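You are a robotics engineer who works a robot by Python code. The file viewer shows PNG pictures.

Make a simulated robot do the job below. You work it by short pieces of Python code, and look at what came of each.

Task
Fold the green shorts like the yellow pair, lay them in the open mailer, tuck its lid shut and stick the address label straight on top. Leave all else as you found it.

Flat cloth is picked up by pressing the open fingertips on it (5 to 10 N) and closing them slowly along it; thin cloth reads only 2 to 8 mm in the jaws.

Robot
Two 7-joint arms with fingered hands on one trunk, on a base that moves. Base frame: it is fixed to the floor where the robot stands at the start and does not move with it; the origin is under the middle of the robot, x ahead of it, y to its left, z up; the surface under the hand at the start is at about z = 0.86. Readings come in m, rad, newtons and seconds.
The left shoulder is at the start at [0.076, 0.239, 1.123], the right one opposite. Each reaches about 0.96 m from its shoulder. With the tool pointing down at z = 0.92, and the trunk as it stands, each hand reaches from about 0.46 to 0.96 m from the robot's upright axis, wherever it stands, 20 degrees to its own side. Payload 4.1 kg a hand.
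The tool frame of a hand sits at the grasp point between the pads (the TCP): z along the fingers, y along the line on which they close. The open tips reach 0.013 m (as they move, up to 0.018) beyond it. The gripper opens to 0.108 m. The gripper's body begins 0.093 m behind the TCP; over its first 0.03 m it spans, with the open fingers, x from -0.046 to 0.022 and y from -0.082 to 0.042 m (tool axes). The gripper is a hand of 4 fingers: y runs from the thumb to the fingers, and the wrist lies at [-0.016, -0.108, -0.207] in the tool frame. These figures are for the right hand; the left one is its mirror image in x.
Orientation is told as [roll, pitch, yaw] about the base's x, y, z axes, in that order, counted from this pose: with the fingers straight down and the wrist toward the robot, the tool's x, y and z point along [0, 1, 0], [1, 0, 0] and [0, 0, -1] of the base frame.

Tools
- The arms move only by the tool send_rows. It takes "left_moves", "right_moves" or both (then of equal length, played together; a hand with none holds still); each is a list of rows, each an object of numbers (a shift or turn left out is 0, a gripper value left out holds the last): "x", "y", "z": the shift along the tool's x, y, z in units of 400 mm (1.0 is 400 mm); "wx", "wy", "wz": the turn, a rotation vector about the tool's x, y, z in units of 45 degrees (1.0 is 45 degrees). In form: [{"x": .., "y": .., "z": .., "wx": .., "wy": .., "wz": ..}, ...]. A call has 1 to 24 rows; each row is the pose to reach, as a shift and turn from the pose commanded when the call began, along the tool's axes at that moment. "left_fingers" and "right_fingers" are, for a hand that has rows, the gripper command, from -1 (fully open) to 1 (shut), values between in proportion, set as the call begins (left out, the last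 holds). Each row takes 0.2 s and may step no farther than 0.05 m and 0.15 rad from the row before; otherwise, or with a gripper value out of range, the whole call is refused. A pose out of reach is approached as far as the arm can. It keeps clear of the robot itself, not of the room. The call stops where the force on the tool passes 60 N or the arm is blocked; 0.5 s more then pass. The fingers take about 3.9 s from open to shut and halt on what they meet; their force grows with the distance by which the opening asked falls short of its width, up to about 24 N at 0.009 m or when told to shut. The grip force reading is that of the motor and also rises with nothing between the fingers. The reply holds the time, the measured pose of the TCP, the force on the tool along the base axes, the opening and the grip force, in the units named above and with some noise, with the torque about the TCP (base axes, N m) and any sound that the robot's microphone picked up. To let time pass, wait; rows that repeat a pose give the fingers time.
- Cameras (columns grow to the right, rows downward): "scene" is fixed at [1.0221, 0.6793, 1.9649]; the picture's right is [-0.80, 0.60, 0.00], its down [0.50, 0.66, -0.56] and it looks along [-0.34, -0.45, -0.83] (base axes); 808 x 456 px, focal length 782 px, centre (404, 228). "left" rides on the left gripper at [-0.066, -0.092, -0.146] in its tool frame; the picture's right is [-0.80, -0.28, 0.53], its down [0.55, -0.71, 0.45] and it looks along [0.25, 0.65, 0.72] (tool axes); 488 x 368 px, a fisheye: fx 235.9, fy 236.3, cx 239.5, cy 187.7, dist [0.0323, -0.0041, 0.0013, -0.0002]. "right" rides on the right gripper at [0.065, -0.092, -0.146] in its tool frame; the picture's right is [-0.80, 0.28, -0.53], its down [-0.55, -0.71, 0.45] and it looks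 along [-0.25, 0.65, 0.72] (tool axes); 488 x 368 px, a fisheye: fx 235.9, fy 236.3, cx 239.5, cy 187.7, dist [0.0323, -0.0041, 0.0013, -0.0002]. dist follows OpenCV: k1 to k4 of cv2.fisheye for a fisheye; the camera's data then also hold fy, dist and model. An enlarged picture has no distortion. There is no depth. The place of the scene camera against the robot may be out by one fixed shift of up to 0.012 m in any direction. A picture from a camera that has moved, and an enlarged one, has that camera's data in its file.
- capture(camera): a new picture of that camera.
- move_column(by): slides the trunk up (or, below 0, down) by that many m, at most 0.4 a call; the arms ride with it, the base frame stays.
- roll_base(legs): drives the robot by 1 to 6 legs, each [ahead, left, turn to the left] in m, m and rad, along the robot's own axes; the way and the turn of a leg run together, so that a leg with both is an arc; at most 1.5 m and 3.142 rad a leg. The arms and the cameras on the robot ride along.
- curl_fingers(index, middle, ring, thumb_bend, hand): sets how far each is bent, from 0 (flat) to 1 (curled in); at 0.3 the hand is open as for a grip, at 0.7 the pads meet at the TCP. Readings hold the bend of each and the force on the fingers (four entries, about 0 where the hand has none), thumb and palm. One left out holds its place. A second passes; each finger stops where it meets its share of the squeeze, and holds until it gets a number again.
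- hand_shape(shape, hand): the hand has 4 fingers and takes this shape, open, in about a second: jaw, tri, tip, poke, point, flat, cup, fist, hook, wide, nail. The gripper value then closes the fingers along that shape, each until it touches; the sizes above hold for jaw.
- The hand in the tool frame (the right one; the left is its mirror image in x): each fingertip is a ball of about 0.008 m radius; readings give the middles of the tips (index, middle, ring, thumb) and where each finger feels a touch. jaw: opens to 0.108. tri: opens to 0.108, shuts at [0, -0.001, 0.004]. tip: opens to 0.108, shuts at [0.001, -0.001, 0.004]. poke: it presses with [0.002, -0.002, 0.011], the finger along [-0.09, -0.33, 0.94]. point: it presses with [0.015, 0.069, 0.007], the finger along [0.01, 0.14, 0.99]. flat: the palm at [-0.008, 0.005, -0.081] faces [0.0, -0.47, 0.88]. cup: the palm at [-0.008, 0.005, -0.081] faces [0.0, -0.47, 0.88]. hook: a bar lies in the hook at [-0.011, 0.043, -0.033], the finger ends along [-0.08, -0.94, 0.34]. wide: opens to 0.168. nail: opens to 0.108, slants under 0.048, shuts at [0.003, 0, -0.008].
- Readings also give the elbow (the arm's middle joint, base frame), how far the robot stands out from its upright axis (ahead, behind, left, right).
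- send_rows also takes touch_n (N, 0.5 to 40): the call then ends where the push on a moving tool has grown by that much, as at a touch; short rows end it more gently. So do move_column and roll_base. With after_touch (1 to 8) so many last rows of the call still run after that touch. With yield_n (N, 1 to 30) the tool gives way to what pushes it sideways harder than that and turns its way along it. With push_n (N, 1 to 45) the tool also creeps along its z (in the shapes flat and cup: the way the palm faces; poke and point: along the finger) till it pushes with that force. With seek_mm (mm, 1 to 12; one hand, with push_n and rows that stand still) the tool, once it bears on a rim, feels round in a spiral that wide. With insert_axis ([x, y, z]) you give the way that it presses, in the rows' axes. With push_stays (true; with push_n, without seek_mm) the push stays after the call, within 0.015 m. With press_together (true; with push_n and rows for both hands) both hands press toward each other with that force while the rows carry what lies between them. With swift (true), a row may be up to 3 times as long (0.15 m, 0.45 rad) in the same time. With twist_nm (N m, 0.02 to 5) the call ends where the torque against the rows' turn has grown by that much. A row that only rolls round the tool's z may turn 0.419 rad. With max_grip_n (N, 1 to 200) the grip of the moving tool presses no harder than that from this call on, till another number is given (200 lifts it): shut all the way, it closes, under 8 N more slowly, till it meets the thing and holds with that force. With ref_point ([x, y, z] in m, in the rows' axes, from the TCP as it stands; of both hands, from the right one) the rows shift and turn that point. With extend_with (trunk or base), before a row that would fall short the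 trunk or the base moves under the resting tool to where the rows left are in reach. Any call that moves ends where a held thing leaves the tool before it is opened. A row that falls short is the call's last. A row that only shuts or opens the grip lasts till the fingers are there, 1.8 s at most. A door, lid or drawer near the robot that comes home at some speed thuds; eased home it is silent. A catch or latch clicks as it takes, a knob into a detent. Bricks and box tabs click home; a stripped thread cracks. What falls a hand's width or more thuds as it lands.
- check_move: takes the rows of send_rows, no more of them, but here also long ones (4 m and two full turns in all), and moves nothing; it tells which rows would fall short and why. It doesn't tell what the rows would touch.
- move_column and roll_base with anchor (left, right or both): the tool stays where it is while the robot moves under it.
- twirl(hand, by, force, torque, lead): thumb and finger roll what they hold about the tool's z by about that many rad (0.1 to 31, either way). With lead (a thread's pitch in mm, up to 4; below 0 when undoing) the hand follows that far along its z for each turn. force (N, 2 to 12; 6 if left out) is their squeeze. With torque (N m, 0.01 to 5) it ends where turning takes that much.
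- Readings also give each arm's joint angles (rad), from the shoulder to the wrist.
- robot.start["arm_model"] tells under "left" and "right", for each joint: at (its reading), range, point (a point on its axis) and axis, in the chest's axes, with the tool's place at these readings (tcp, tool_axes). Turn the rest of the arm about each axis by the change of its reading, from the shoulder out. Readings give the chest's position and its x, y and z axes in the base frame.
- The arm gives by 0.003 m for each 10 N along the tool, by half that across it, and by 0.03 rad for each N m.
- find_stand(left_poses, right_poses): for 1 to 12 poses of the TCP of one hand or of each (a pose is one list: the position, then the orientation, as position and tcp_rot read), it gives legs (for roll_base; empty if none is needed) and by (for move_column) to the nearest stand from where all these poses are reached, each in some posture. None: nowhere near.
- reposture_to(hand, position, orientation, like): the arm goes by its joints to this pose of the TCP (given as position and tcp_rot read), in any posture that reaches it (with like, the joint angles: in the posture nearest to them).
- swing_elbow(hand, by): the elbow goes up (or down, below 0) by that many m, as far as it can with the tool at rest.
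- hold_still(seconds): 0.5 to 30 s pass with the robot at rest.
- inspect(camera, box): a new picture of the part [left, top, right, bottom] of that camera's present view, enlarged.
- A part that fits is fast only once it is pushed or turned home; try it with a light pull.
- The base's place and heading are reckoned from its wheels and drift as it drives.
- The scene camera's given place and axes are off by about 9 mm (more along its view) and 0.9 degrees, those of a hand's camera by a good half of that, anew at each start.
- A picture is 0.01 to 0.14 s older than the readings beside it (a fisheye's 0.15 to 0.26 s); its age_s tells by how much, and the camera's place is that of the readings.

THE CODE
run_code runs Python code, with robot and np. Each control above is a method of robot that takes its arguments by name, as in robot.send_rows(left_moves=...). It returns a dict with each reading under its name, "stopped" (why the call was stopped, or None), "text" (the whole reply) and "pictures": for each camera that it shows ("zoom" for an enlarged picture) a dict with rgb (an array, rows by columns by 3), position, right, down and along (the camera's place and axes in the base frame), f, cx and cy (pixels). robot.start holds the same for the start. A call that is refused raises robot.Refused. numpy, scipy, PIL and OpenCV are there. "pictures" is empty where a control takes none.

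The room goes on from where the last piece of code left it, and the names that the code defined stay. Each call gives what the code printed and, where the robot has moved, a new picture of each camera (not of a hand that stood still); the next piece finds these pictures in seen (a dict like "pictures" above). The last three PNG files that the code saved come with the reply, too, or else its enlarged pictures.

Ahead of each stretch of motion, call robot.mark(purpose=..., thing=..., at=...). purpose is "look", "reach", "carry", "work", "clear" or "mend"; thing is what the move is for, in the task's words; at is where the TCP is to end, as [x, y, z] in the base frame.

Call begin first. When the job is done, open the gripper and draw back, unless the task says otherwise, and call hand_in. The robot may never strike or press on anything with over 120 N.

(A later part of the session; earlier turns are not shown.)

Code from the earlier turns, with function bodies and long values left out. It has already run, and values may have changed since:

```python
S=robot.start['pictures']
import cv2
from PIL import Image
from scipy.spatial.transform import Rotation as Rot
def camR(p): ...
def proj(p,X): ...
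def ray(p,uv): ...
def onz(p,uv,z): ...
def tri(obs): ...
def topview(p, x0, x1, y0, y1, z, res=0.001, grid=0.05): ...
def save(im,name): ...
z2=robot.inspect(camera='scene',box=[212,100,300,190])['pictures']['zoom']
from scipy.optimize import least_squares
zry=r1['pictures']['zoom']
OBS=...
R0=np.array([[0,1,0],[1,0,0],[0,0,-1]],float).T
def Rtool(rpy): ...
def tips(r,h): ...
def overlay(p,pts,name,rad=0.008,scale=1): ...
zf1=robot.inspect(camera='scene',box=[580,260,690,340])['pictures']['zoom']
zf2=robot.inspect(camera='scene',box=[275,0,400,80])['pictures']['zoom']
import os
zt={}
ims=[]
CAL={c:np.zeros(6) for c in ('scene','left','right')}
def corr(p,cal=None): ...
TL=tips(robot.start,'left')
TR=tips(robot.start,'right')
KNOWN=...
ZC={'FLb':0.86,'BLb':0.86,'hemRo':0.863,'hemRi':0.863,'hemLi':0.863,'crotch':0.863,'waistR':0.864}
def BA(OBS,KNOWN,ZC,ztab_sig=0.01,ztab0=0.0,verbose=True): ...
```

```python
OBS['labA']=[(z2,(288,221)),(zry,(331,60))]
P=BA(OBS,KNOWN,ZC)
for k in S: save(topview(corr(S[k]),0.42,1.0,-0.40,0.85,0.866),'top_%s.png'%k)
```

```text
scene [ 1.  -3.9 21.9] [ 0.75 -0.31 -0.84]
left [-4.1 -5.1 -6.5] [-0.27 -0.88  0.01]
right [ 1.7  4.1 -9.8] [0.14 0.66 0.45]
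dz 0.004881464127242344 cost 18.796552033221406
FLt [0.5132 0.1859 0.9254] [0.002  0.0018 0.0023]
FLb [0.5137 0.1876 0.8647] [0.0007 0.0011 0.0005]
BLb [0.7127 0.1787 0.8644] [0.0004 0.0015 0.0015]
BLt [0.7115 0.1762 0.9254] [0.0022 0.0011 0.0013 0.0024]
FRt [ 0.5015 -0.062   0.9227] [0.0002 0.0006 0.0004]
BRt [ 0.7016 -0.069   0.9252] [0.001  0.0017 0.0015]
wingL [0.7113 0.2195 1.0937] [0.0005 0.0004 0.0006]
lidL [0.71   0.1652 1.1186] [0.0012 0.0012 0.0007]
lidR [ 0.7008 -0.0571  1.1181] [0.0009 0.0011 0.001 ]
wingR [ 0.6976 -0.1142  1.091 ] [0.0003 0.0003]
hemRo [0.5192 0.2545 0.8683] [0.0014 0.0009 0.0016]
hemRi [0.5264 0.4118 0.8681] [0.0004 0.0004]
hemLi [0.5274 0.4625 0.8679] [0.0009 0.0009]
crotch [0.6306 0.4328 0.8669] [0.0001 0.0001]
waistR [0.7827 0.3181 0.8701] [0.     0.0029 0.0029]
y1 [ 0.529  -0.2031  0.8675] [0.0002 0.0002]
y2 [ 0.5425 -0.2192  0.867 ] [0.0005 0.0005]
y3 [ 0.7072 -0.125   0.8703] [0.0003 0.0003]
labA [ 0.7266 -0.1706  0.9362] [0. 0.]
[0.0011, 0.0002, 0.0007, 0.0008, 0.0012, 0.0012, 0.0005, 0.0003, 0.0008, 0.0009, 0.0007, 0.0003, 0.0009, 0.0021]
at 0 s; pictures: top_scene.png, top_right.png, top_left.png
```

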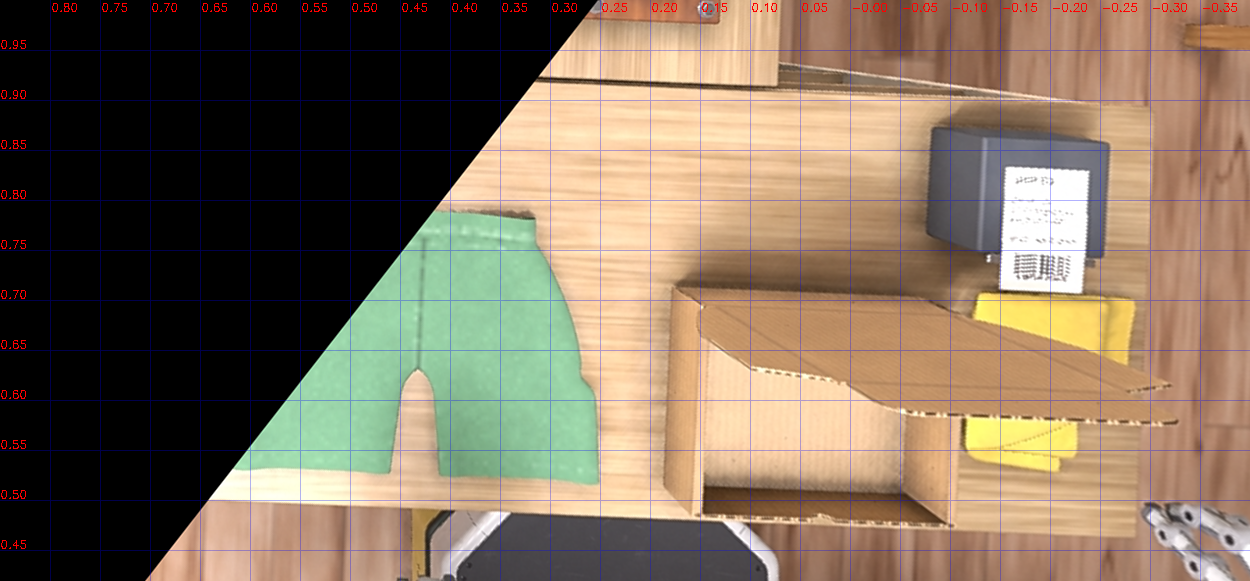

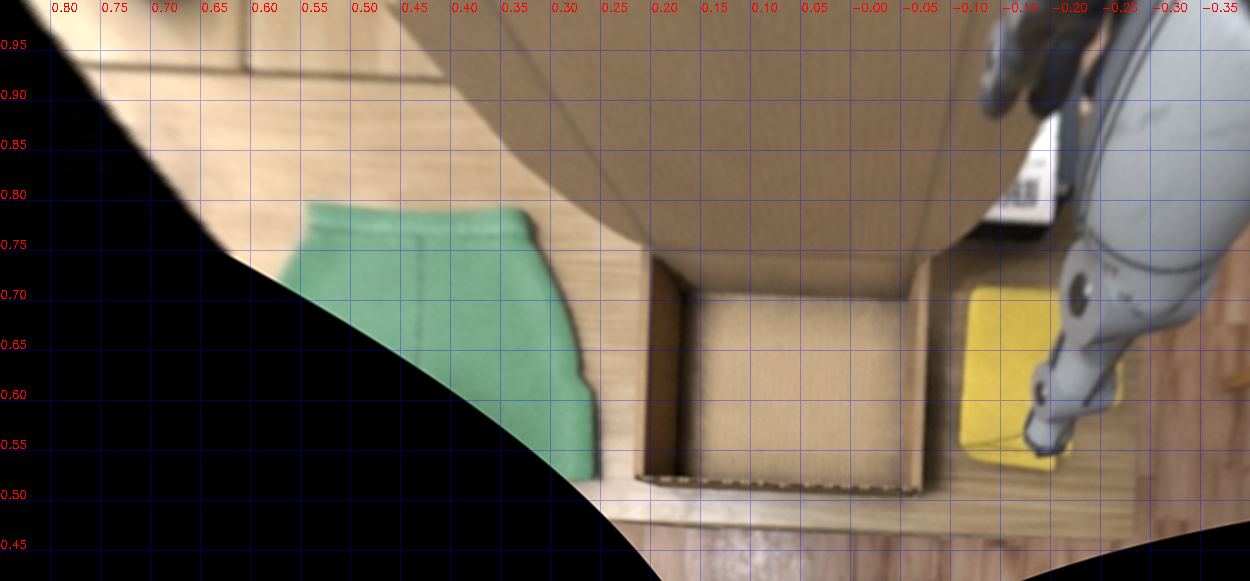

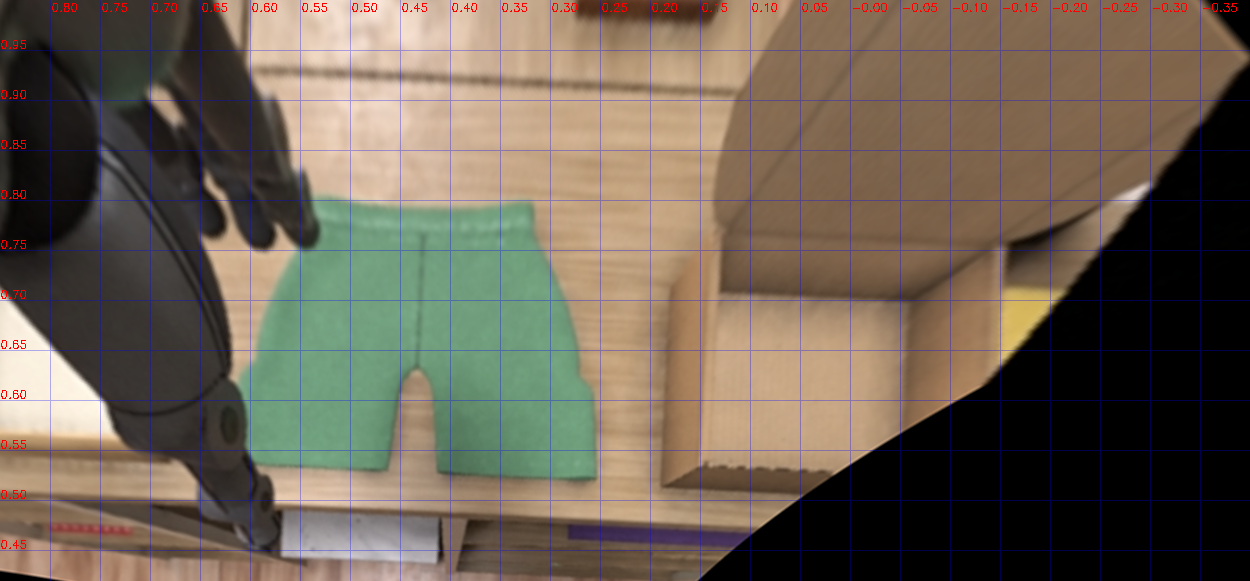

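```python
def zoom(cam,box):
    z=robot.inspect(camera=cam,box=[int(b) for b in box])['pictures']['zoom']; z['cam']=cam; return z
zy=zoom('scene',[215,90,350,190])
a=topview(corr(zy),0.50,0.74,-0.31,-0.08,0.874,res=0.0004,grid=0.02)
b=topview(corr(zry),0.50,0.74,-0.31,-0.08,0.874,res=0.0004,grid=0.02)
save(np.hstack([a,b]),'y.png')
ztr=zoom('left',[90,230,260,360])
save(ztr['rgb'],'tray.png')
g=cv2.cvtColor(np.ascontiguousarray(zy['rgb']),cv2.COLOR_RGB2GRAY).astype(float)
g=np.clip((g-150)*3.0,0,255).astype(np.uint8); save(cv2.resize(g,None,fx=1.5,fy=1.5),'yc.png')
```

```text
at 0 s; pictures: y.png, tray.png, yc.png
```

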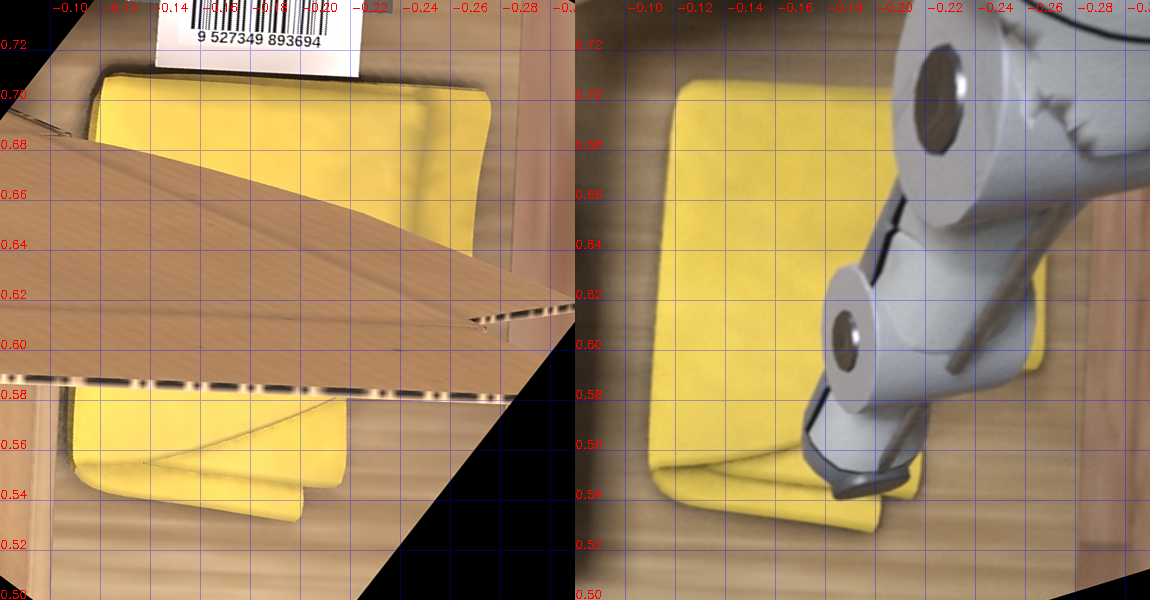

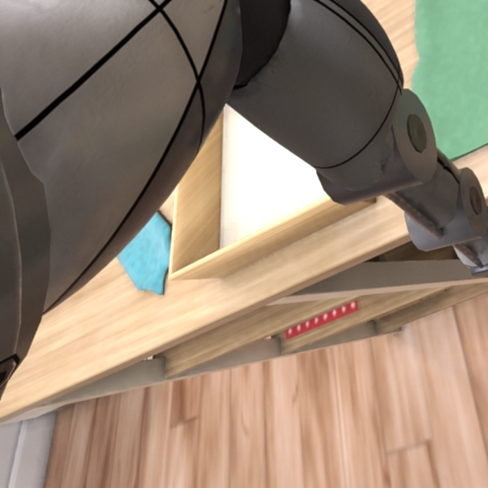

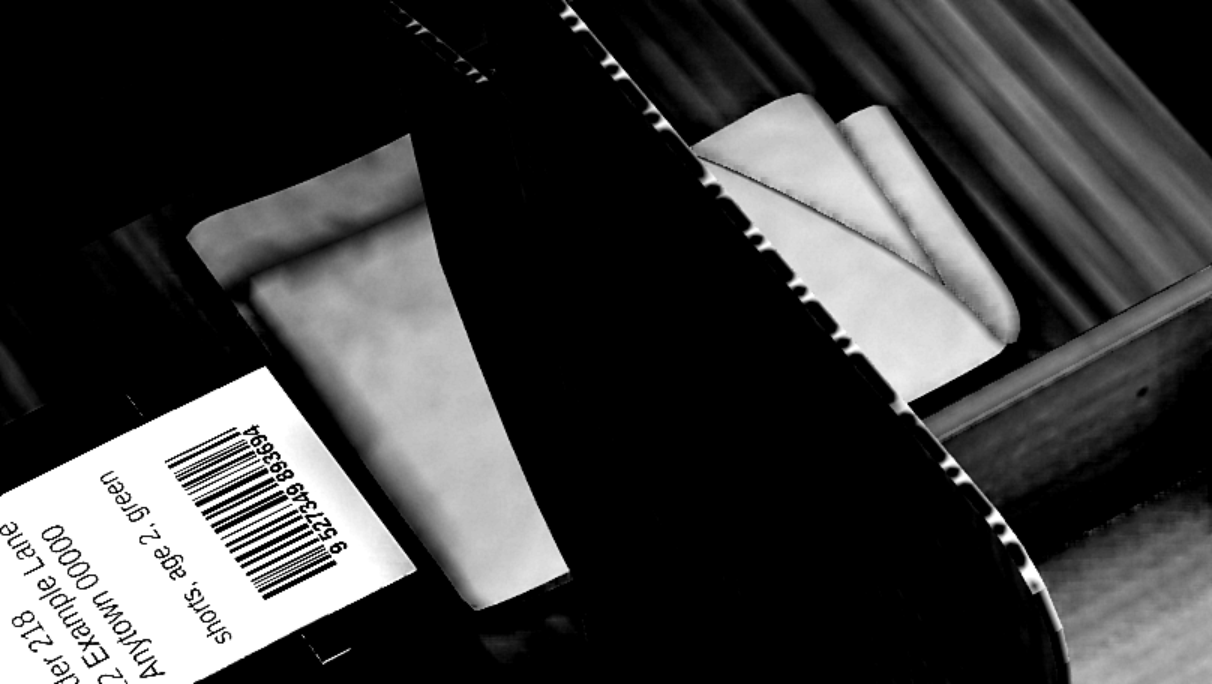

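```python
a=topview(corr(S['scene']),-0.9,0.7,-0.8,1.2,0.0,res=0.003,grid=0.2)
b=topview(corr(S['left']),-0.9,0.7,-0.8,1.2,0.0,res=0.003,grid=0.2)
save(np.hstack([a,b]),'floor.png')
zb=zoom('scene',[430,60,808,380]); save(zb['rgb'],'base.png')
print(onz(corr(S['scene']),(765,305),0),onz(corr(S['scene']),(652,195),0))
for z in (0.864,0.90,0.92): print(onz(corr(ztr),(168,279),z),onz(corr(ztr),(377,200),z))
```

```text
[-0.40798558  0.47511251  0.        ] [-0.44405586  0.02218907  0.        ]
[0.57218572 0.96806817 0.864     ] [0.53694913 0.67881909 0.864     ]
[0.55600514 0.91699689 0.9       ] [0.52395386 0.65389526 0.9       ]
[0.54701593 0.88862397 0.92      ] [0.51673427 0.64004868 0.92      ]
at 0 s; pictures: floor.png, base.png
```

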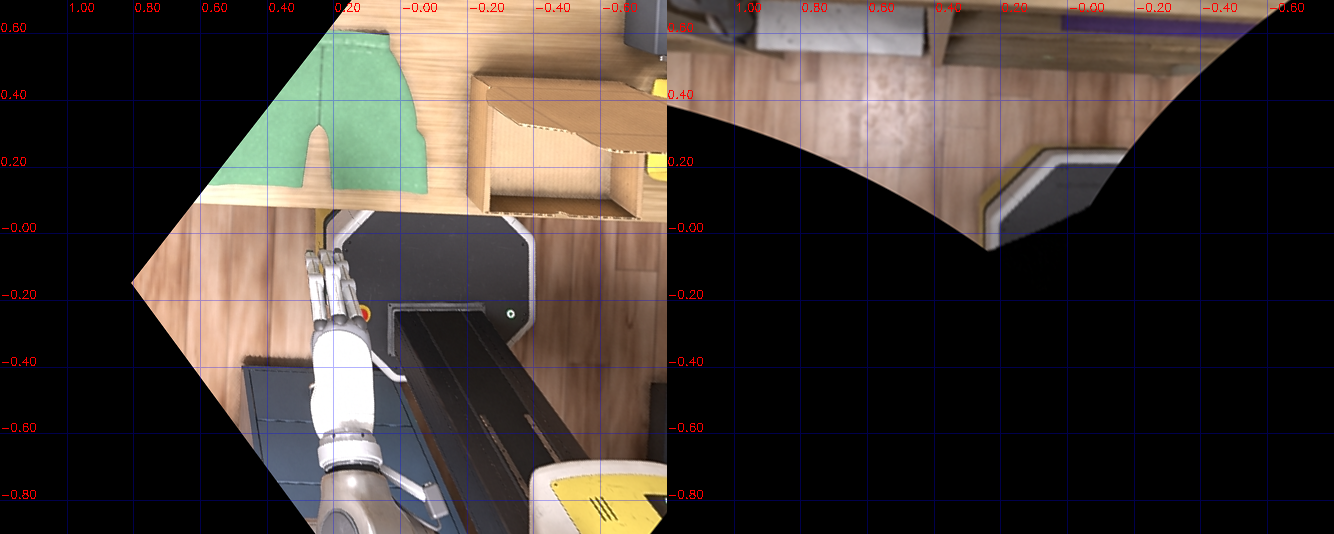

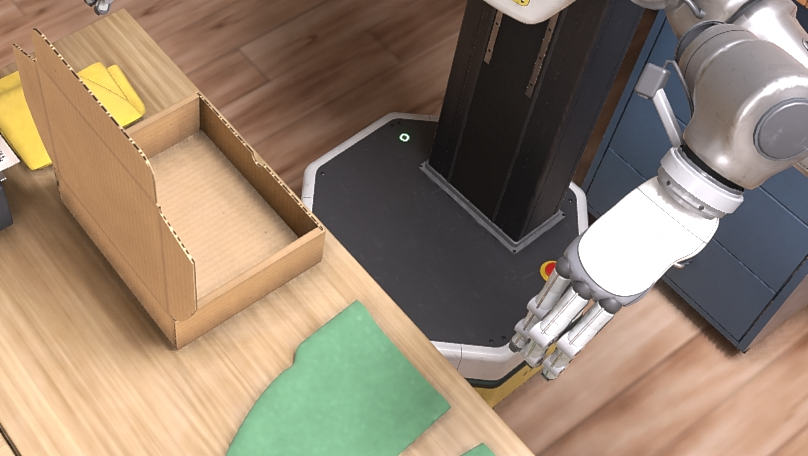

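```python
AM=robot.start['arm_model']
def fk(h,q,full=False):
    m=AM[h]; R=np.eye(3); t=np.zeros(3); pts=[]; axs=[]
    for i in range(7):
        p=np.array(m['point'][i]); a=np.array(m['axis'][i]); a/=np.linalg.norm(a)
        pts.append(R@p+t); axs.append(R@a)
        Ri=Rot.from_rotvec(a*(q[i]-m['at'][i])).as_matrix()
        t=R@(p-Ri@p)+t; R=R@Ri
    u,s,vt=np.linalg.svd(np.array(m['tool_axes']).T)
    P_=R@np.array(m['tcp'])+t; Rt=R@(u@vt)
    return (P_,Rt,np.array(pts),np.array(axs)) if full else (P_,Rt)
def ik(h,p,R,chest,q0,w=0.02):
    rg=np.array(AM[h]['range']); pl=np.array(p)-np.array(chest); q=np.array(q0,float); mid=rg.mean(1); half=(rg[:,1]-rg[:,0])/2
    for it in range(150):
        P_,Rt,pts,axs=fk(h,q,True)
        e=np.concatenate([pl-P_,0.3*Rot.from_matrix(R@Rt.T).as_rotvec()])
        J=np.vstack([np.cross(axs,P_-pts).T,0.3*axs.T])
        Jp=J.T@np.linalg.inv(J@J.T+1e-4*np.eye(6))
        g=-w*((q-mid)/half)**5*10
        dq=Jp@e+(np.eye(7)-Jp@J)@g*(it<120)
        n=np.abs(dq).max(); dq*=min(1,0.2/max(n,1e-9))
        q=np.clip(q+dq,rg[:,0],rg[:,1])
    P_,Rt,pts,axs=fk(h,q,True)
    return q,np.linalg.norm(pl-P_),np.linalg.norm(Rot.from_matrix(R@Rt.T).as_rotvec()),pts+np.array(chest),np.minimum(q-rg[:,0],rg[:,1]-q)
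def Rd(r=0,p=0,y=0): return Rtool(np.radians([r,p,y]))
def Rw(ax,deg): return Rot.from_rotvec(np.radians(deg)*np.array(ax,float)/np.linalg.norm(ax)).as_matrix()
def seq(h,poses,chest,q0=None):
    q=np.array(q0 if q0 is not None else AM[h]['at'])
    for p,R in poses:
        q,ep,er,pts,mg=ik(h,p,R,chest,q)
        print(h,np.round(p,3),'err %.3f %.3f'%(ep,er),'q',q.round(2),'mg %.2f'%mg.min(),'elb',pts[3].round(2),'wr',pts[5].round(2))
X_=(1,0,0);Y_=(0,1,0);Z_=(0,0,1)
for by,cz in ((0.36,1.122),(0.36,1.25),(0.44,1.25)):
    ch=(0.02,by,cz); print(ch)
    seq('left',[((0.77,0.335,0.88),Rd(0,0,-90)),((0.78,0.43,0.98),Rw(X_,-20)@Rd(0,0,-90)),((0.78,0.52,0.89),Rw(X_,-40)@Rd(0,0,-90))],ch)
    seq('right',[((0.545,0.275,0.88),Rd(0,0,90)),((0.55,0.43,1.02),Rw(X_,-20)@Rd(0,0,90)),((0.555,0.59,0.89),Rw(X_,-40)@Rd(0,0,90))],ch)
```

```text
(0.02, 0.36, 1.122)
left [0.77  0.335 0.88 ] err 0.000 0.000 q [ 1.33  0.35 -0.88  0.95  1.66 -1.29 -0.84] mg 0.71 elb [0.49 0.61 1.07] wr [0.79 0.44 1.09]
left [0.78 0.43 0.98] err 0.000 0.000 q [ 1.24  0.54 -0.52  1.01  1.83 -1.43 -0.97] mg 0.58 elb [0.47 0.69 1.07] wr [0.8  0.6  1.14]
left [0.78 0.52 0.89] err 0.000 0.000 q [ 1.1   0.47 -0.12  0.61  1.84 -1.64 -1.42] mg 0.37 elb [0.46 0.7  1.02] wr [0.8  0.74 0.98]
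right [0.545 0.275 0.88 ] err 0.035 0.829 q [ 0.89  0.76 -0.68  1.68 -1.56  1.36 -3.  ] mg 0.00 elb [ 0.39 -0.08  0.98] wr [0.57 0.17 1.09]
right [0.55 0.43 1.02] err 0.020 0.479 q [ 1.51  0.44 -0.95  1.38 -1.55  1.6  -3.  ] mg 0.00 elb [0.49 0.1  1.15] wr [0.57 0.4  1.25]
right [0.555 0.59  0.89 ] err 0.032 0.778 q [ 1.74 -0.26 -1.37  0.35 -1.47  1.55 -3.  ] mg 0.00 elb [0.41 0.36 1.14] wr [0.58 0.65 1.12]
(0.02, 0.36, 1.25)
left [0.77  0.335 0.88 ] err 0.000 0.000 q [ 1.22  0.2  -0.83  0.7   1.55 -1.21 -1.06] mg 0.60 elb [0.47 0.57 1.14] wr [0.79 0.44 1.09]
left [0.78 0.43 0.98] err 0.000 0.000 q [ 1.11  0.44 -0.5   0.9   1.74 -1.38 -1.16] mg 0.63 elb [0.46 0.67 1.14] wr [0.8  0.6  1.14]
left [0.78 0.52 0.89] err 0.025 0.041 q [ 1.15  0.37  0.09  0.18  1.56 -1.63 -1.81] mg 0.15 elb [0.47 0.66 1.15] wr [0.76 0.73 0.99]
right [0.545 0.275 0.88 ] err 0.042 1.014 q [ 0.82  0.76 -0.91  1.55 -1.56  1.1  -3.  ] mg 0.00 elb [ 0.37 -0.09  1.08] wr [0.58 0.17 1.09]
right [0.55 0.43 1.02] err 0.021 0.499 q [ 1.43  0.46 -1.2   1.42 -1.56  1.33 -3.  ] mg 0.00 elb [0.49 0.08 1.24] wr [0.57 0.4  1.25]
right [0.555 0.59  0.89 ] err 0.023 0.994 q [ 1.56 -0.4  -1.45  0.03 -1.49  1.38 -3.  ] mg 0.00 elb [0.38 0.38 1.19] wr [0.6  0.62 1.13]
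(0.02, 0.44, 1.25)
left [0.77  0.335 0.88 ] err 0.010 0.006 q [ 1.34 -0.   -0.85  0.41  1.58 -1.15 -1.13] mg 0.38 elb [0.46 0.56 1.17] wr [0.77 0.45 1.09]
left [0.78 0.43 0.98] err 0.000 0.000 q [ 1.15  0.32 -0.53  0.87  1.68 -1.3  -1.11] mg 0.71 elb [0.47 0.7  1.14] wr [0.8  0.6  1.14]
left [0.78 0.52 0.89] err 0.018 0.019 q [ 1.16  0.26  0.06  0.21  1.57 -1.55 -1.77] mg 0.18 elb [0.47 0.7  1.14] wr [0.78 0.73 0.99]
right [0.545 0.275 0.88 ] err 0.049 1.180 q [ 0.67  0.81 -0.69  1.53 -1.56  1.26 -3.  ] mg 0.00 elb [ 0.33 -0.04  1.06] wr [0.59 0.18 1.09]
right [0.55 0.43 1.02] err 0.023 0.553 q [ 1.34  0.64 -1.15  1.56 -1.56  1.36 -3.  ] mg 0.00 elb [0.47 0.09 1.23] wr [0.57 0.4  1.25]
right [0.555 0.59  0.89 ] err 0.026 0.616 q [ 1.5  -0.04 -1.52  0.77 -1.56  1.36 -3.  ] mg 0.00 elb [0.46 0.35 1.2 ] wr [0.58 0.65 1.12]
at 0 s; pictures: none, as the robot has not moved
```

```python
qR_norm=[1.2,0.9,-0.8,1.7,1.35,-1.6,0.0]
for bx,by,cz in ((0.05,0.38,1.122),(0.06,0.40,1.20),(0.08,0.42,1.22)):
    ch=(bx,by,cz); print(ch)
    seq('left',[((0.77,0.335,0.88),Rd(0,0,-90)),((0.78,0.43,0.98),Rw(X_,-20)@Rd(0,0,-90)),((0.78,0.52,0.89),Rw(X_,-35)@Rd(0,0,-90)),((0.79,0.48,0.88),Rd(0,0,0)),((0.54,0.49,0.9),Rw(Y_,-30)@Rd(0,0,0))],ch)
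    seq('right',[((0.545,0.275,0.88),Rd(0,0,90)),((0.55,0.43,1.02),Rw(X_,-20)@Rd(0,0,90)),((0.555,0.59,0.89),Rw(X_,-40)@Rd(0,0,90))],ch,qR_norm)
def rpy(R): return Rot.from_matrix(R@R0.T).as_euler('xyz')
print(robot.find_stand(left_poses=[[0.77,0.335,0.88,*rpy(Rd(0,0,-90))],[0.78,0.52,0.89,*rpy(Rw(X_,-35)@Rd(0,0,-90))]],right_poses=[[0.545,0.275,0.88,*rpy(Rd(0,0,90))],[0.555,0.59,0.89,*rpy(Rw(X_,-35)@Rd(0,0,90))]]))
```

```text
(0.05, 0.38, 1.122)
left [0.77  0.335 0.88 ] err 0.000 0.000 q [ 1.3   0.4  -0.93  1.15  1.64 -1.24 -0.69] mg 0.77 elb [0.51 0.65 1.06] wr [0.79 0.44 1.09]
left [0.78 0.43 0.98] err 0.000 0.000 q [ 1.17  0.58 -0.54  1.23  1.82 -1.36 -0.84] mg 0.65 elb [0.49 0.73 1.05] wr [0.8  0.6  1.14]
left [0.78 0.52 0.89] err 0.000 0.000 q [ 0.94  0.55 -0.25  1.05  1.9  -1.49 -1.2 ] mg 0.52 elb [0.45 0.75 0.97] wr [0.8  0.73 1.  ]
left [0.79 0.48 0.88] err 0.000 0.000 q [ 1.26  0.74 -1.27  1.7   0.8  -1.27  1.32] mg 0.73 elb [0.48 0.77 1.08] wr [0.68 0.5  1.09]
left [0.54 0.49 0.9 ] err 0.000 0.000 q [ 0.12  0.03 -0.69  2.47 -0.6  -1.55  0.45] mg 0.05 elb [0.19 0.61 0.75] wr [0.34 0.51 1.03]
right [0.545 0.275 0.88 ] err 0.000 0.000 q [ 0.99  1.05 -0.94  2.25  1.59 -1.07 -0.26] mg 0.26 elb [ 0.39 -0.13  1.06] wr [0.56 0.17 1.09]
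right [0.55 0.43 1.02] err 0.000 0.000 q [ 1.73  0.67 -1.25  1.96  1.81 -1.26  0.09] mg 0.55 elb [0.5  0.06 1.25] wr [0.57 0.4  1.25]
right [0.555 0.59  0.89 ] err 0.000 0.000 q [ 1.79 -0.02 -1.47  1.25  1.75 -1.42  0.02] mg 0.38 elb [0.48 0.31 1.18] wr [0.57 0.64 1.12]
(0.06, 0.4, 1.2)
left [0.77  0.335 0.88 ] err 0.000 0.000 q [ 1.21  0.32 -0.96  1.1   1.56 -1.16 -0.73] mg 0.72 elb [0.51 0.65 1.1 ] wr [0.79 0.44 1.09]
left [0.78 0.43 0.98] err 0.000 0.000 q [ 1.06  0.52 -0.57  1.26  1.75 -1.28 -0.89] mg 0.72 elb [0.49 0.74 1.08] wr [0.8  0.6  1.14]
left [0.78 0.52 0.89] err 0.000 0.000 q [ 0.87  0.47 -0.26  0.99  1.84 -1.45 -1.32] mg 0.55 elb [0.45 0.75 1.02] wr [0.8  0.73 1.  ]
left [0.79 0.48 0.88] err 0.000 0.000 q [ 1.02  0.58 -1.1   1.62  0.56 -1.33  1.22] mg 0.67 elb [0.47 0.76 1.06] wr [0.68 0.5  1.09]
left [0.54 0.49 0.9 ] err 0.000 0.000 q [-0.02  0.16 -0.81  2.32 -0.7  -1.32  0.71] mg 0.19 elb [0.14 0.68 0.82] wr [0.34 0.51 1.03]
right [0.545 0.275 0.88 ] err 0.000 0.000 q [ 0.81  1.03 -0.96  2.23  1.45 -1.03 -0.35] mg 0.29 elb [ 0.37 -0.12  1.09] wr [0.56 0.17 1.09]
right [0.55 0.43 1.02] err 0.000 0.000 q [ 1.6   0.69 -1.33  2.07  1.64 -1.19  0.14] mg 0.44 elb [0.51 0.06 1.28] wr [0.57 0.4  1.25]
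right [0.555 0.59  0.89 ] err 0.000 0.000 q [ 1.64 -0.01 -1.54  1.34  1.62 -1.35  0.08] mg 0.39 elb [0.5  0.31 1.21] wr [0.57 0.64 1.12]
(0.08, 0.42, 1.22)
left [0.77  0.335 0.88 ] err 0.000 0.000 q [ 1.18  0.3  -1.    1.17  1.52 -1.11 -0.67] mg 0.71 elb [0.53 0.67 1.1 ] wr [0.79 0.44 1.09]
left [0.78 0.43 0.98] err 0.000 0.000 q [ 1.01  0.51 -0.6   1.36  1.72 -1.23 -0.84] mg 0.78 elb [0.5  0.77 1.08] wr [0.8  0.6  1.14]
left [0.78 0.52 0.89] err 0.000 0.000 q [ 0.8   0.45 -0.29  1.1   1.83 -1.4  -1.28] mg 0.61 elb [0.46 0.78 1.01] wr [0.8  0.73 1.  ]
left [0.79 0.48 0.88] err 0.000 0.000 q [ 0.96  0.52 -1.08  1.64  0.48 -1.38  1.23] mg 0.63 elb [0.48 0.77 1.05] wr [0.68 0.5  1.09]
left [0.54 0.49 0.9 ] err 0.000 0.000 q [-0.07  0.15 -0.89  2.28 -0.8  -1.28  0.78] mg 0.23 elb [0.14 0.69 0.84] wr [0.34 0.51 1.03]
right [0.545 0.275 0.88 ] err 0.000 0.000 q [ 0.71  1.06 -0.93  2.27  1.42 -1.02 -0.39] mg 0.25 elb [ 0.37 -0.12  1.1 ] wr [0.56 0.17 1.09]
right [0.55 0.43 1.02] err 0.000 0.000 q [ 1.56  0.73 -1.35  2.17  1.58 -1.17  0.19] mg 0.34 elb [0.53 0.06 1.28] wr [0.57 0.4  1.25]
right [0.555 0.59  0.89 ] err 0.000 0.000 q [ 1.61  0.04 -1.57  1.47  1.57 -1.32  0.17] mg 0.44 elb [0.53 0.31 1.22] wr [0.57 0.64 1.12]
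{'stopped': None, 'text': 'legs: [[0.15, 0.375, 0.0]]\nby: 0.0', 'legs': [[0.15, 0.375, 0.0]], 'by': 0.0, 'pictures': {}}
at 0 s; pictures: scene
```

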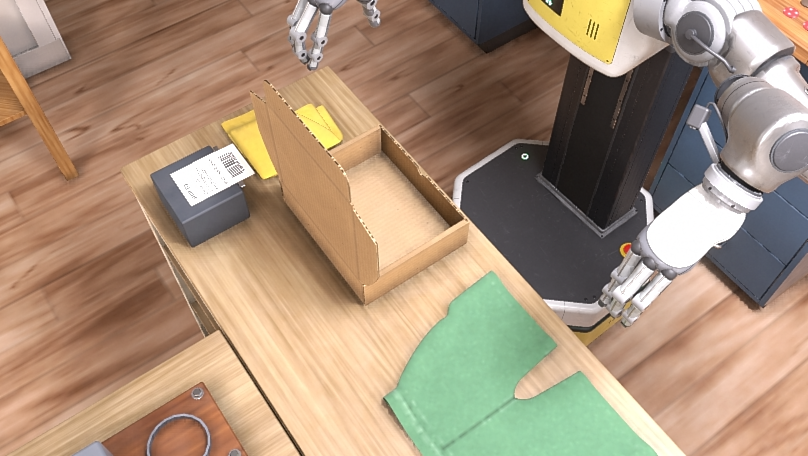

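```python
from scipy.interpolate import CubicSpline, PchipInterpolator
from scipy.spatial.transform import Slerp, RotationSpline
ST={'last':robot.start}
CMD={}
def pose(h,r=None):
    r=r or ST['last']; return np.array(r[h+'_position'],float),Rtool(r[h+'_tcp_rot'])
def sync(hs=('left','right')):
    for h in hs: CMD[h]=pose(h)
def show(r,hs=('left','right')):
    print('t',r.get('time_s'),'stopped:',r['stopped'])
    for h in hs:
        print(' ',h,r[h+'_position'],'rpy',np.degrees(r[h+'_tcp_rot']).round(1).tolist(),'F',r[h+'_contact_force'],'M',r[h+'_moment'],'w',r[h+'_width'],'g',r[h+'_grip_force'],'ff',r[h+'_finger forces'])
        print('     q',r[h+'_joint angles'],'elb',r[h+'_elbow'])
    known=('time_s','left_','right_','trunk','robot x','stands out','chest')
    for l in r['text'].split('\n'):
        if l.strip() and not l.startswith(known): print('  >',l)
        if l.startswith(('left_','right_')) and ('touch' in l.split(':')[0]): print('  >',l)
def upd(r,hs=('left','right'),quiet=False):
    if 'left_position' in r: ST['last']=r
    if not quiet: show(r,hs)
    return r
def cap(cam):
    p=robot.capture(camera=cam)['pictures'][cam]; p['cam']=cam; return p
robot.mark(purpose='reach',thing='green shorts',at=[0.60,0.32,1.227])
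r=upd(robot.move_column(by=0.08))
pR1=cap('right'); zy2=zoom('right',[170,200,290,330]); zlab1=zoom('right',[215,160,290,235]); zbox1=zoom('right',[30,20,290,300])
save(topview(corr(zy2),0.50,0.74,-0.31,-0.08,0.874,res=0.0004,grid=0.02),'y2.png')
r=upd(robot.roll_base(legs=[[0.04,0.38,0.0]]))
print(r['robot x, y, heading'],r['chest position'])
sync()
```

```text
t 1.5 stopped: None
  left [0.4851, 0.4702, 1.1859] rpy [-0.1, 0.1, 0.0] F [0.5, 1.6, 1.6] M [-0.2, 0.34, -0.11] w 0.1076 g 0.0 ff [0.1, 0.0, 0.0, 0.0, 0.0, 0.0]
     q [0.272, 1.422, 0.422, 2.248, 1.452, -1.705, 0.679] elb [0.145, 0.616, 1.173]
  right [0.5588, -0.0618, 1.2265] rpy [-0.1, 0.1, 0.0] F [-0.8, -0.3, -1.2] M [-0.09, -0.08, 0.16] w 0.1078 g 0.0 ff [0.1, 0.0, 0.1, 0.0, 0.1, 0.1]
     q [1.731, 0.908, -0.963, 1.817, -1.798, 1.735, -1.909] elb [0.414, -0.399, 1.352]
t 4.7 stopped: None
  left [0.5255, 0.8486, 1.1869] rpy [-0.1, 0.1, -0.1] F [-0.4, 0.6, -0.1] M [-0.05, -0.11, -0.08] w 0.1076 g 0.1 ff [0.0, 0.1, 0.0, 0.0, 0.0, 0.0]
     q [0.274, 1.424, 0.422, 2.248, 1.454, -1.705, 0.681] elb [0.186, 0.995, 1.173]
  right [0.5986, 0.3165, 1.2272] rpy [-0.1, 0.1, 0.0] F [-0.5, -1.0, 0.9] M [0.08, 0.15, 0.17] w 0.1078 g 0.0 ff [0.0, 0.1, 0.0, 0.1, 0.1, 0.0]
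     q [1.731, 0.908, -0.962, 1.815, -1.796, 1.735, -1.911] elb [0.453, -0.021, 1.353]
[0.0379, 0.3791, -0.004] [0.0442, 0.3808, 1.2023]
at 5 s; pictures: scene, right, left, y2.png
```

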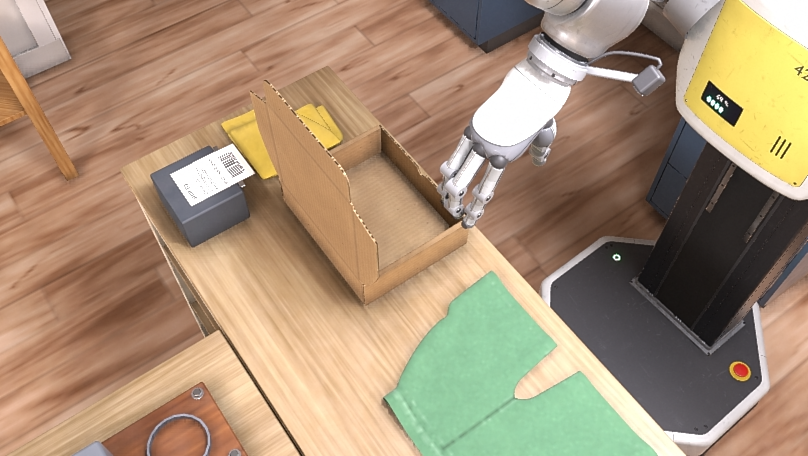

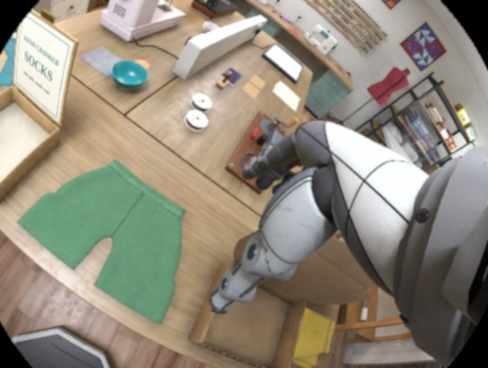

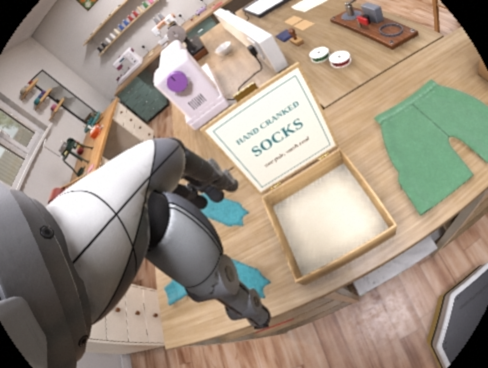

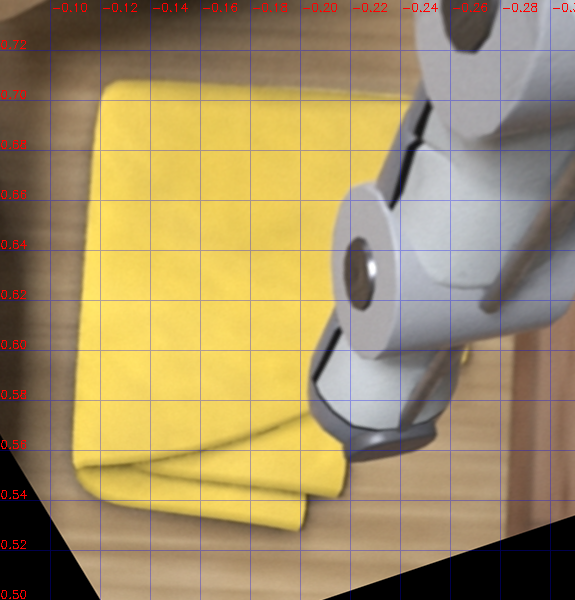

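```python
zy3=zoom('right',[280,295,350,368]); zsL=zoom('left',[190,50,410,300]); zsR=zoom('right',[0,0,110,210])
zshR=zoom('right',[10,150,200,335]); zshL=zoom('left',[365,70,488,225]); zf3=zoom('scene',[425,110,570,235])
save(np.hstack([zsL['rgb'],zsR['rgb']]),'socks.png')
save(np.hstack([zy3['rgb'],topview(corr(zy3),0.50,0.744,-0.31,-0.08,0.874,res=0.0005,grid=0.02)[:488]]),'y3.png')
save(np.hstack([topview(corr(zshR),0.48,0.84,0.2,0.68,0.867,res=0.0007),topview(corr(zshL),0.48,0.84,0.2,0.68,0.867,res=0.0007)]),'sh.png')
```

```text
at 5 s; pictures: socks.png, y3.png, sh.png
```

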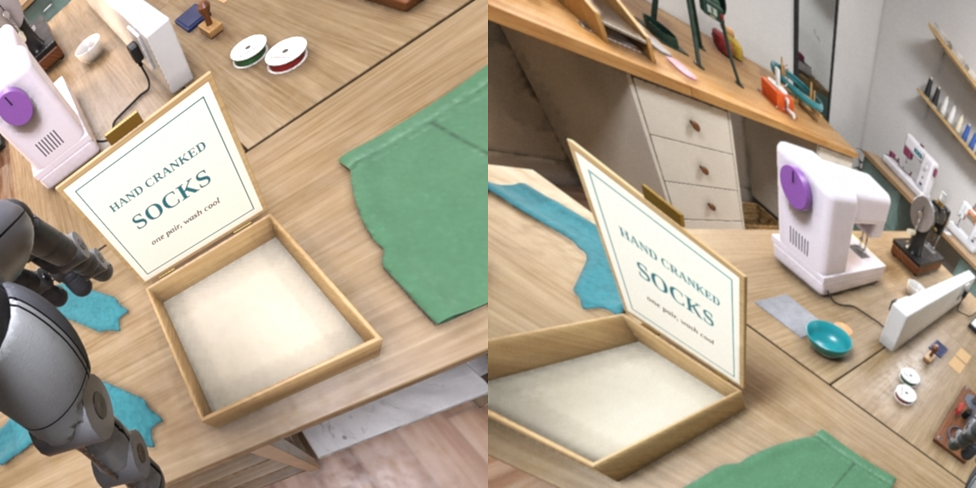

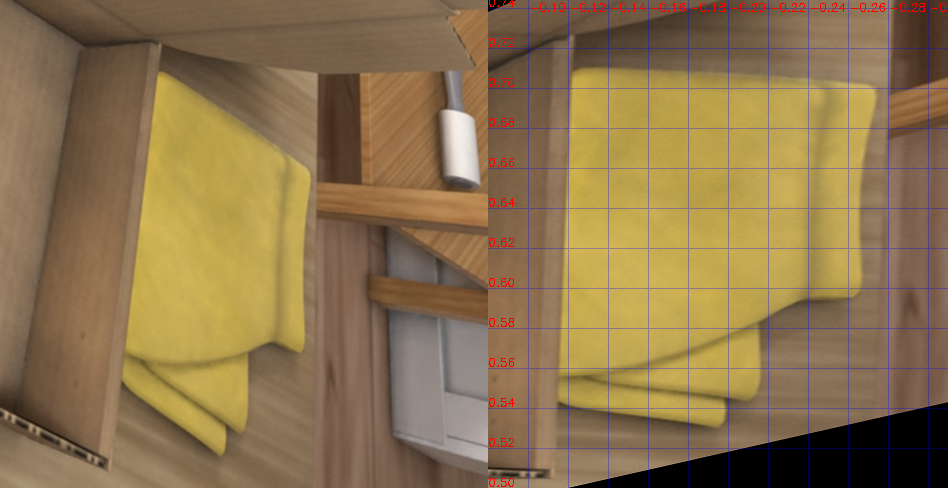

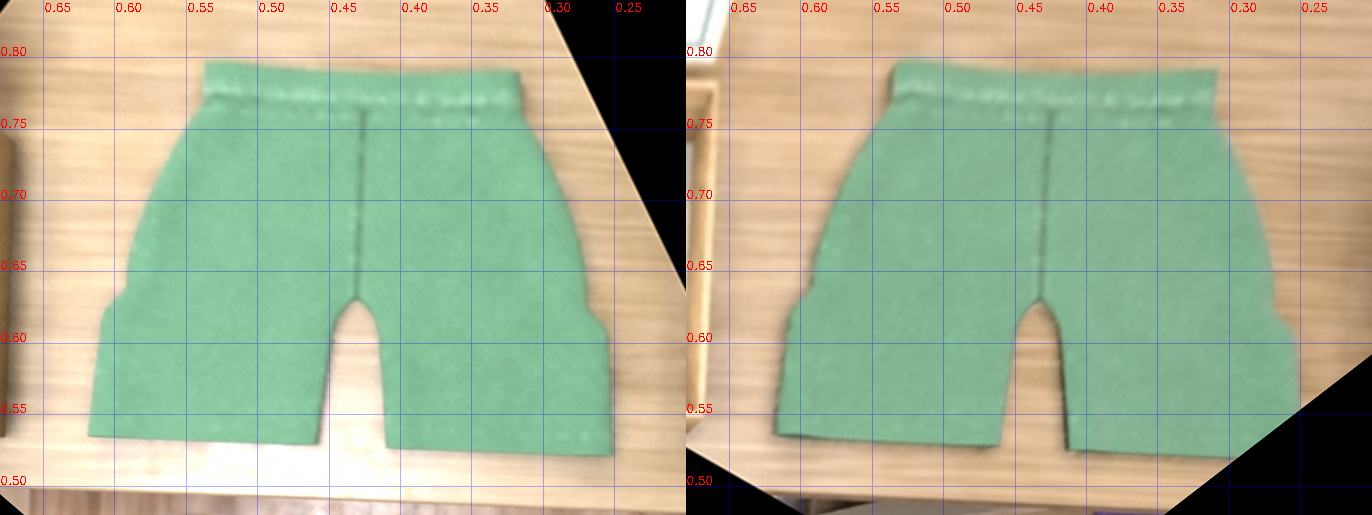

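```python
def T(*o): 
    X,res=tri([(corr(p),uv) for p,uv in o]); print(X.round(4),res); return X
sk={}
sk['lidTR']=T((zsL,(209,73)),(zsR,(258,277)))
sk['lidTL']=T((zsL,(57,188)),(zsR,(80,139)))
sk['FR']=T((zsL,(382,341)),(zsR,(107,467)))
sk['BR']=T((zsL,(269,214)),(zsR,(254,391)))
ch=np.array(ST['last']['chest position'])
q0=np.array(ST['last']['right_joint angles'])
q1,ep,er,pts,mg=ik('right',(0.55,0.30,1.02),Rd(0,0,87),ch,[0.9,1.0,-0.96,2.1,1.45,-1.1,-0.35]); print(q1.round(2),ep,er)
for s in np.linspace(0,1,11):
    P_,Rt,pts,axs=fk('right',q0+(q1-q0)*s,True); print(round(s,1),(P_+ch).round(2),(pts[5]+ch).round(2),(pts[3]+ch).round(2))
```

```text
[0.7854 0.6701 1.1273] [0.0004 0.0004]
[0.7883 0.874  1.1315] [0.0006 0.0006]
[0.5347 0.681  0.9138] [0.0004 0.0004]
[0.7444 0.6725 0.9177] [0.0003 0.0003]
[ 1.15  1.04 -0.96  2.24  1.65 -1.07 -0.13] 2.0014830212433605e-16 1.6837675744661473e-16
0.0 [0.59 0.32 1.23] [0.49 0.3  1.44] [ 0.45 -0.02  1.35]
0.1 [0.52 0.39 1.22] [0.48 0.29 1.43] [ 0.45 -0.03  1.33]
0.2 [0.44 0.44 1.27] [0.48 0.27 1.43] [ 0.45 -0.04  1.32]
0.3 [0.41 0.46 1.35] [0.48 0.26 1.43] [ 0.45 -0.05  1.3 ]
0.4 [0.43 0.47 1.43] [0.5  0.24 1.42] [ 0.45 -0.06  1.28]
0.5 [0.51 0.45 1.47] [0.52 0.23 1.41] [ 0.45 -0.07  1.26]
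0.6 [0.6  0.43 1.45] [0.54 0.22 1.38] [ 0.44 -0.08  1.25]
0.7 [0.68 0.41 1.36] [0.55 0.21 1.35] [ 0.44 -0.09  1.23]
0.8 [0.7  0.38 1.24] [0.56 0.2  1.32] [ 0.43 -0.1   1.22]
0.9 [0.65 0.34 1.11] [0.57 0.19 1.27] [ 0.42 -0.11  1.2 ]
1.0 [0.55 0.3  1.02] [0.56 0.19 1.23] [ 0.41 -0.12  1.19]
at 5 s; pictures: none, as the robot has not moved
```

```python
ZT=0.864
def hand_spheres(h,w=0.03):
    s=1 if h=='right' else -1; o=w/2+0.008
    L=[((-0.016,-0.108,-0.207),0.068,'wrist'),((-0.016,-0.075,-0.163),0.045,'flange'),((-0.014,-0.045,-0.128),0.042,'palm'),((-0.012,-0.008,-0.105),0.036,'palm'),
       ((0.065,-0.092,-0.146),0.028,'cam'),((0.035,-0.085,-0.16),0.015,'cam'),((-0.003,-0.056,-0.095),0.026,'thb'),((-0.003,-0.035-0.4*o,-0.058),0.017,'thb'),((-0.002,-0.014-0.8*o,-0.025),0.013,'thb'),((0,-o,0.004),0.008,'ttip')]
    for xk,xt in ((0.013,0.009),(-0.013,-0.01),(-0.039,-0.028)):
        L+=[((xk,0.024,-0.088),0.014,'kn'),(((xk*2+xt)/3,0.03+0.35*o,-0.05),0.013,'fin'),(((xk+2*xt)/3,0.014+0.8*o,-0.018),0.012,'fin'),((xt,o,0.004),0.008,'ftip')]
    return np.array([[s*p[0],p[1],p[2]] for p,_,_ in L]),np.array([r for _,r,_ in L]),[n for _,_,n in L]
def body(h,p,R,elb=None,w=0.03):
    c,r,n=hand_spheres(h,w); C=np.array(p)+c@R.T
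    if elb is not None:
        F=np.array([C[0]+(np.array(elb)-C[0])*t for t in np.linspace(0.15,1,7)]); C=np.vstack([C,F]); r=np.concatenate([r,[0.058]*7]); n=n+['fore']*7
    return C,r,n
def quadpts(a,b,c,d,n=25):
    a,b,c,d=map(np.array,(a,b,c,d)); u=np.linspace(0,1,n)
    return np.array([(a*(1-s)+b*s)*(1-t)+(d*(1-s)+c*s)*t for s in u for t in u])
OBST={'socklid':quadpts((0.746,0.672,0.917),(0.75,0.877,0.917),(0.788,0.875,1.14),(0.785,0.67,1.14)),
 'sockbox':quadpts((0.535,0.681,0.916),(0.54,0.885,0.916),(0.75,0.877,0.916),(0.744,0.672,0.916)),
 'lid':np.vstack([quadpts((0.7113,0.22,0.94),(0.698,-0.115,0.94),(0.698,-0.115,1.10),(0.7113,0.22,1.10)),quadpts((0.71,0.165,1.1),(0.70,-0.057,1.1),(0.70,-0.057,1.177),(0.71,0.165,1.177))]),
 'box':quadpts((0.513,0.187,0.925),(0.502,-0.062,0.925),(0.7015,-0.07,0.925),(0.712,0.178,0.925))}
def clear(B,names=None):
    C,r,n=B; out={}
    for k in (names or OBST):
        d=np.linalg.norm(C[:,None]-OBST[k][None],axis=2).min(1)-r; i=d.argmin(); out[k]=(round(float(d[i]),3),n[i])
    return out
def mutual(A,B):
    d=np.linalg.norm(A[0][:,None]-B[0][None],axis=2)-A[1][:,None]-B[1][None]; i,j=np.unravel_index(d.argmin(),d.shape); return round(float(d[i,j]),3),A[2][i],B[2][j]
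def test2(pl,Rl,pr,Rr,ql=None,qr=None):
    ch=np.array(ST['last']['chest position'])
    a=ik('left',pl,Rl,ch,ql if ql is not None else [1.1,0.5,-0.8,1.2,1.6,-1.2,-0.5]); b=ik('right',pr,Rr,ch,qr if qr is not None else q1)
    A=body('left',pl,Rl,a[3][3]); B=body('right',pr,Rr,b[3][3])
    print('err %.3f %.3f'%(a[1],b[1]),'L',clear(A),'R',clear(B),'mut',mutual(A,B))
test2((0.765,0.338,0.88),Rd(0,0,-95),(0.548,0.28,0.88),Rd(0,0,88))
for yl,yr,tr in ((-60,88,0),(-50,75,0),(-50,70,-15),(-40,70,-15)):
    print(yl,yr,tr); test2((0.77,0.50,0.885),Rd(0,0,yl),(0.56,0.57,0.885),Rw(X_,tr)@Rd(0,0,yr))

def densify(via,h,step=0.04,rstep=0.12,n=None,ease=True,start=None):
    """via: list of (p,R); smooth path from the commanded pose through them"""
    p0,R0_=start or CMD[h]
    Ps=np.array([p0]+[np.array(v[0],float) for v in via]); Rs=Rot.from_matrix([R0_]+[v[1] for v in via])
    d=[max(np.linalg.norm(Ps[i+1]-Ps[i])/step,(Rs[i+1]*Rs[i].inv()).magnitude()/rstep,1e-3) for i in range(len(via))]
    t=np.concatenate([[0],np.cumsum(d)])
    fp=PchipInterpolator(t,Ps); rv=(Rs*Rs[0].inv()).as_rotvec(); fr=PchipInterpolator(t,rv)
    tt=np.linspace(0,t[-1],400); Pp=fp(tt); Rr=Rot.from_rotvec(fr(tt))
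    ds=np.maximum(np.linalg.norm(np.diff(Pp,axis=0),axis=1)/step,(Rr[1:]*Rr[:-1].inv()).magnitude()/rstep); s=np.concatenate([[0],np.cumsum(ds+1e-9)])
    if n is None: n=max(1,int(np.ceil(s[-1]*(1.18 if ease else 1))))
    u=np.arange(1,n+1)/n
    if ease and n>3: u=u-0.35*np.sin(2*np.pi*u)/(2*np.pi)
    ti=np.interp(u*s[-1],s,tt)
    return [(fp(x),(Rot.from_rotvec(fr(x))*Rs[0]).as_matrix()) for x in ti]
def torows(h,poses):
    p0,Rc=CMD[h]; rows=[]
    for p,R in poses:
        d=Rc.T@(np.array(p)-p0)/0.4; w=Rot.from_matrix(Rc.T@R).as_rotvec()/(np.pi/4)
        rows.append(dict(x=float(d[0]),y=float(d[1]),z=float(d[2]),wx=float(w[0]),wy=float(w[1]),wz=float(w[2])))
    return rows
def gw(w): return float(np.clip(1-2*w/0.108,-1,1))
def play(L=None,R=None,lw=None,rw=None,quiet=False,**kw):
    a=dict(kw); hs=[]
    if L is not None: a['left_moves']=torows('left',L); hs.append('left')
    if R is not None: a['right_moves']=torows('right',R); hs.append('right')
    if lw is not None: a['left_fingers']=gw(lw)
    if rw is not None: a['right_fingers']=gw(rw)
    r=upd(robot.send_rows(**a),hs,quiet)
    for h,ps in (('left',L),('right',R)):
        if ps is None: continue
        if r['stopped'] or any(k in kw for k in ('push_n','yield_n')) or np.linalg.norm(pose(h)[0]-ps[-1][0])>0.012: CMD[h]=pose(h)
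        else: CMD[h]=(np.array(ps[-1][0],float),ps[-1][1])
    return r
def check(L=None,R=None):
    a={}
    if L is not None: a['left_moves']=torows('left',L)
    if R is not None: a['right_moves']=torows('right',R)
    print(robot.check_move(**a)['text'])
def both(vl,vr,**k):
    n=k.pop('n',None) or max(len(densify(vl,'left',**k)),len(densify(vr,'right',**k)))
    return densify(vl,'left',n=n,**k),densify(vr,'right',n=n,**k)
def simpath(L=None,R=None,names=None,wl=0.03,wr=0.03,verbose=False):
    ch=np.array(ST['last']['chest position']); ql=ST['last']['left_joint angles']; qr=ST['last']['right_joint angles']; n=len(L or R); worst={}
    for i in range(n):
        pl,Rl=L[i] if L else CMD['left']; pr,Rr=R[i] if R else CMD['right']
        a=ik('left',pl,Rl,ch,ql,w=0.003); b=ik('right',pr,Rr,ch,qr,w=0.003); ql=a[0]; qr=b[0]
        A=body('left',pl,Rl,a[3][3],wl); B=body('right',pr,Rr,b[3][3],wr)
        cur={'mut':mutual(A,B),'Lmg':(round(a[4].min(),2),int(a[4].argmin())),'Rmg':(round(b[4].min(),2),int(b[4].argmin())),'err':(-round(max(a[1],b[1]),3),)}
        for hh,BB in (('L',A),('R',B)):
            for k,v in clear(BB,names).items(): cur[hh+k]=v
        for k,v in cur.items():
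            if k not in worst or v[0]<worst[k][0]: worst[k]=tuple(v)+(i,)
    print({k:v for k,v in worst.items() if v[0]<0.1 or k[1:]=='mg'})
```

```text
err 0.000 0.000 L {'socklid': (0.128, 'fore'), 'sockbox': (0.142, 'fore'), 'lid': (0.077, 'fin'), 'box': (0.116, 'fin')} R {'socklid': (0.377, 'fin'), 'sockbox': (0.349, 'fin'), 'lid': (0.081, 'wrist'), 'box': (0.035, 'thb')} mut (0.135, 'kn', 'kn')
-60 88 0
err 0.000 0.000 L {'socklid': (0.015, 'wrist'), 'sockbox': (0.112, 'thb'), 'lid': (0.238, 'fin'), 'box': (0.278, 'fin')} R {'socklid': (0.151, 'fin'), 'sockbox': (0.061, 'fin'), 'lid': (0.133, 'fore'), 'box': (0.108, 'fore')} mut (0.03, 'cam', 'palm')
-50 75 0
err 0.000 0.000 L {'socklid': (0.032, 'wrist'), 'sockbox': (0.116, 'fore'), 'lid': (0.241, 'fin'), 'box': (0.282, 'fin')} R {'socklid': (0.148, 'fin'), 'sockbox': (0.06, 'fin'), 'lid': (0.144, 'fore'), 'box': (0.101, 'fore')} mut (0.031, 'cam', 'palm')
-50 70 -15
err 0.000 0.000 L {'socklid': (0.032, 'wrist'), 'sockbox': (0.116, 'fore'), 'lid': (0.241, 'fin'), 'box': (0.282, 'fin')} R {'socklid': (0.142, 'fin'), 'sockbox': (0.046, 'fin'), 'lid': (0.144, 'fore'), 'box': (0.167, 'fore')} mut (0.038, 'cam', 'palm')
-40 70 -15
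err 0.000 0.000 L {'socklid': (0.05, 'wrist'), 'sockbox': (0.115, 'fore'), 'lid': (0.246, 'fin'), 'box': (0.287, 'fin')} R {'socklid': (0.142, 'fin'), 'sockbox': (0.046, 'fin'), 'lid': (0.144, 'fore'), 'box': (0.167, 'fore')} mut (0.027, 'fore', 'wrist')
at 5 s; pictures: none, as the robot has not moved
```

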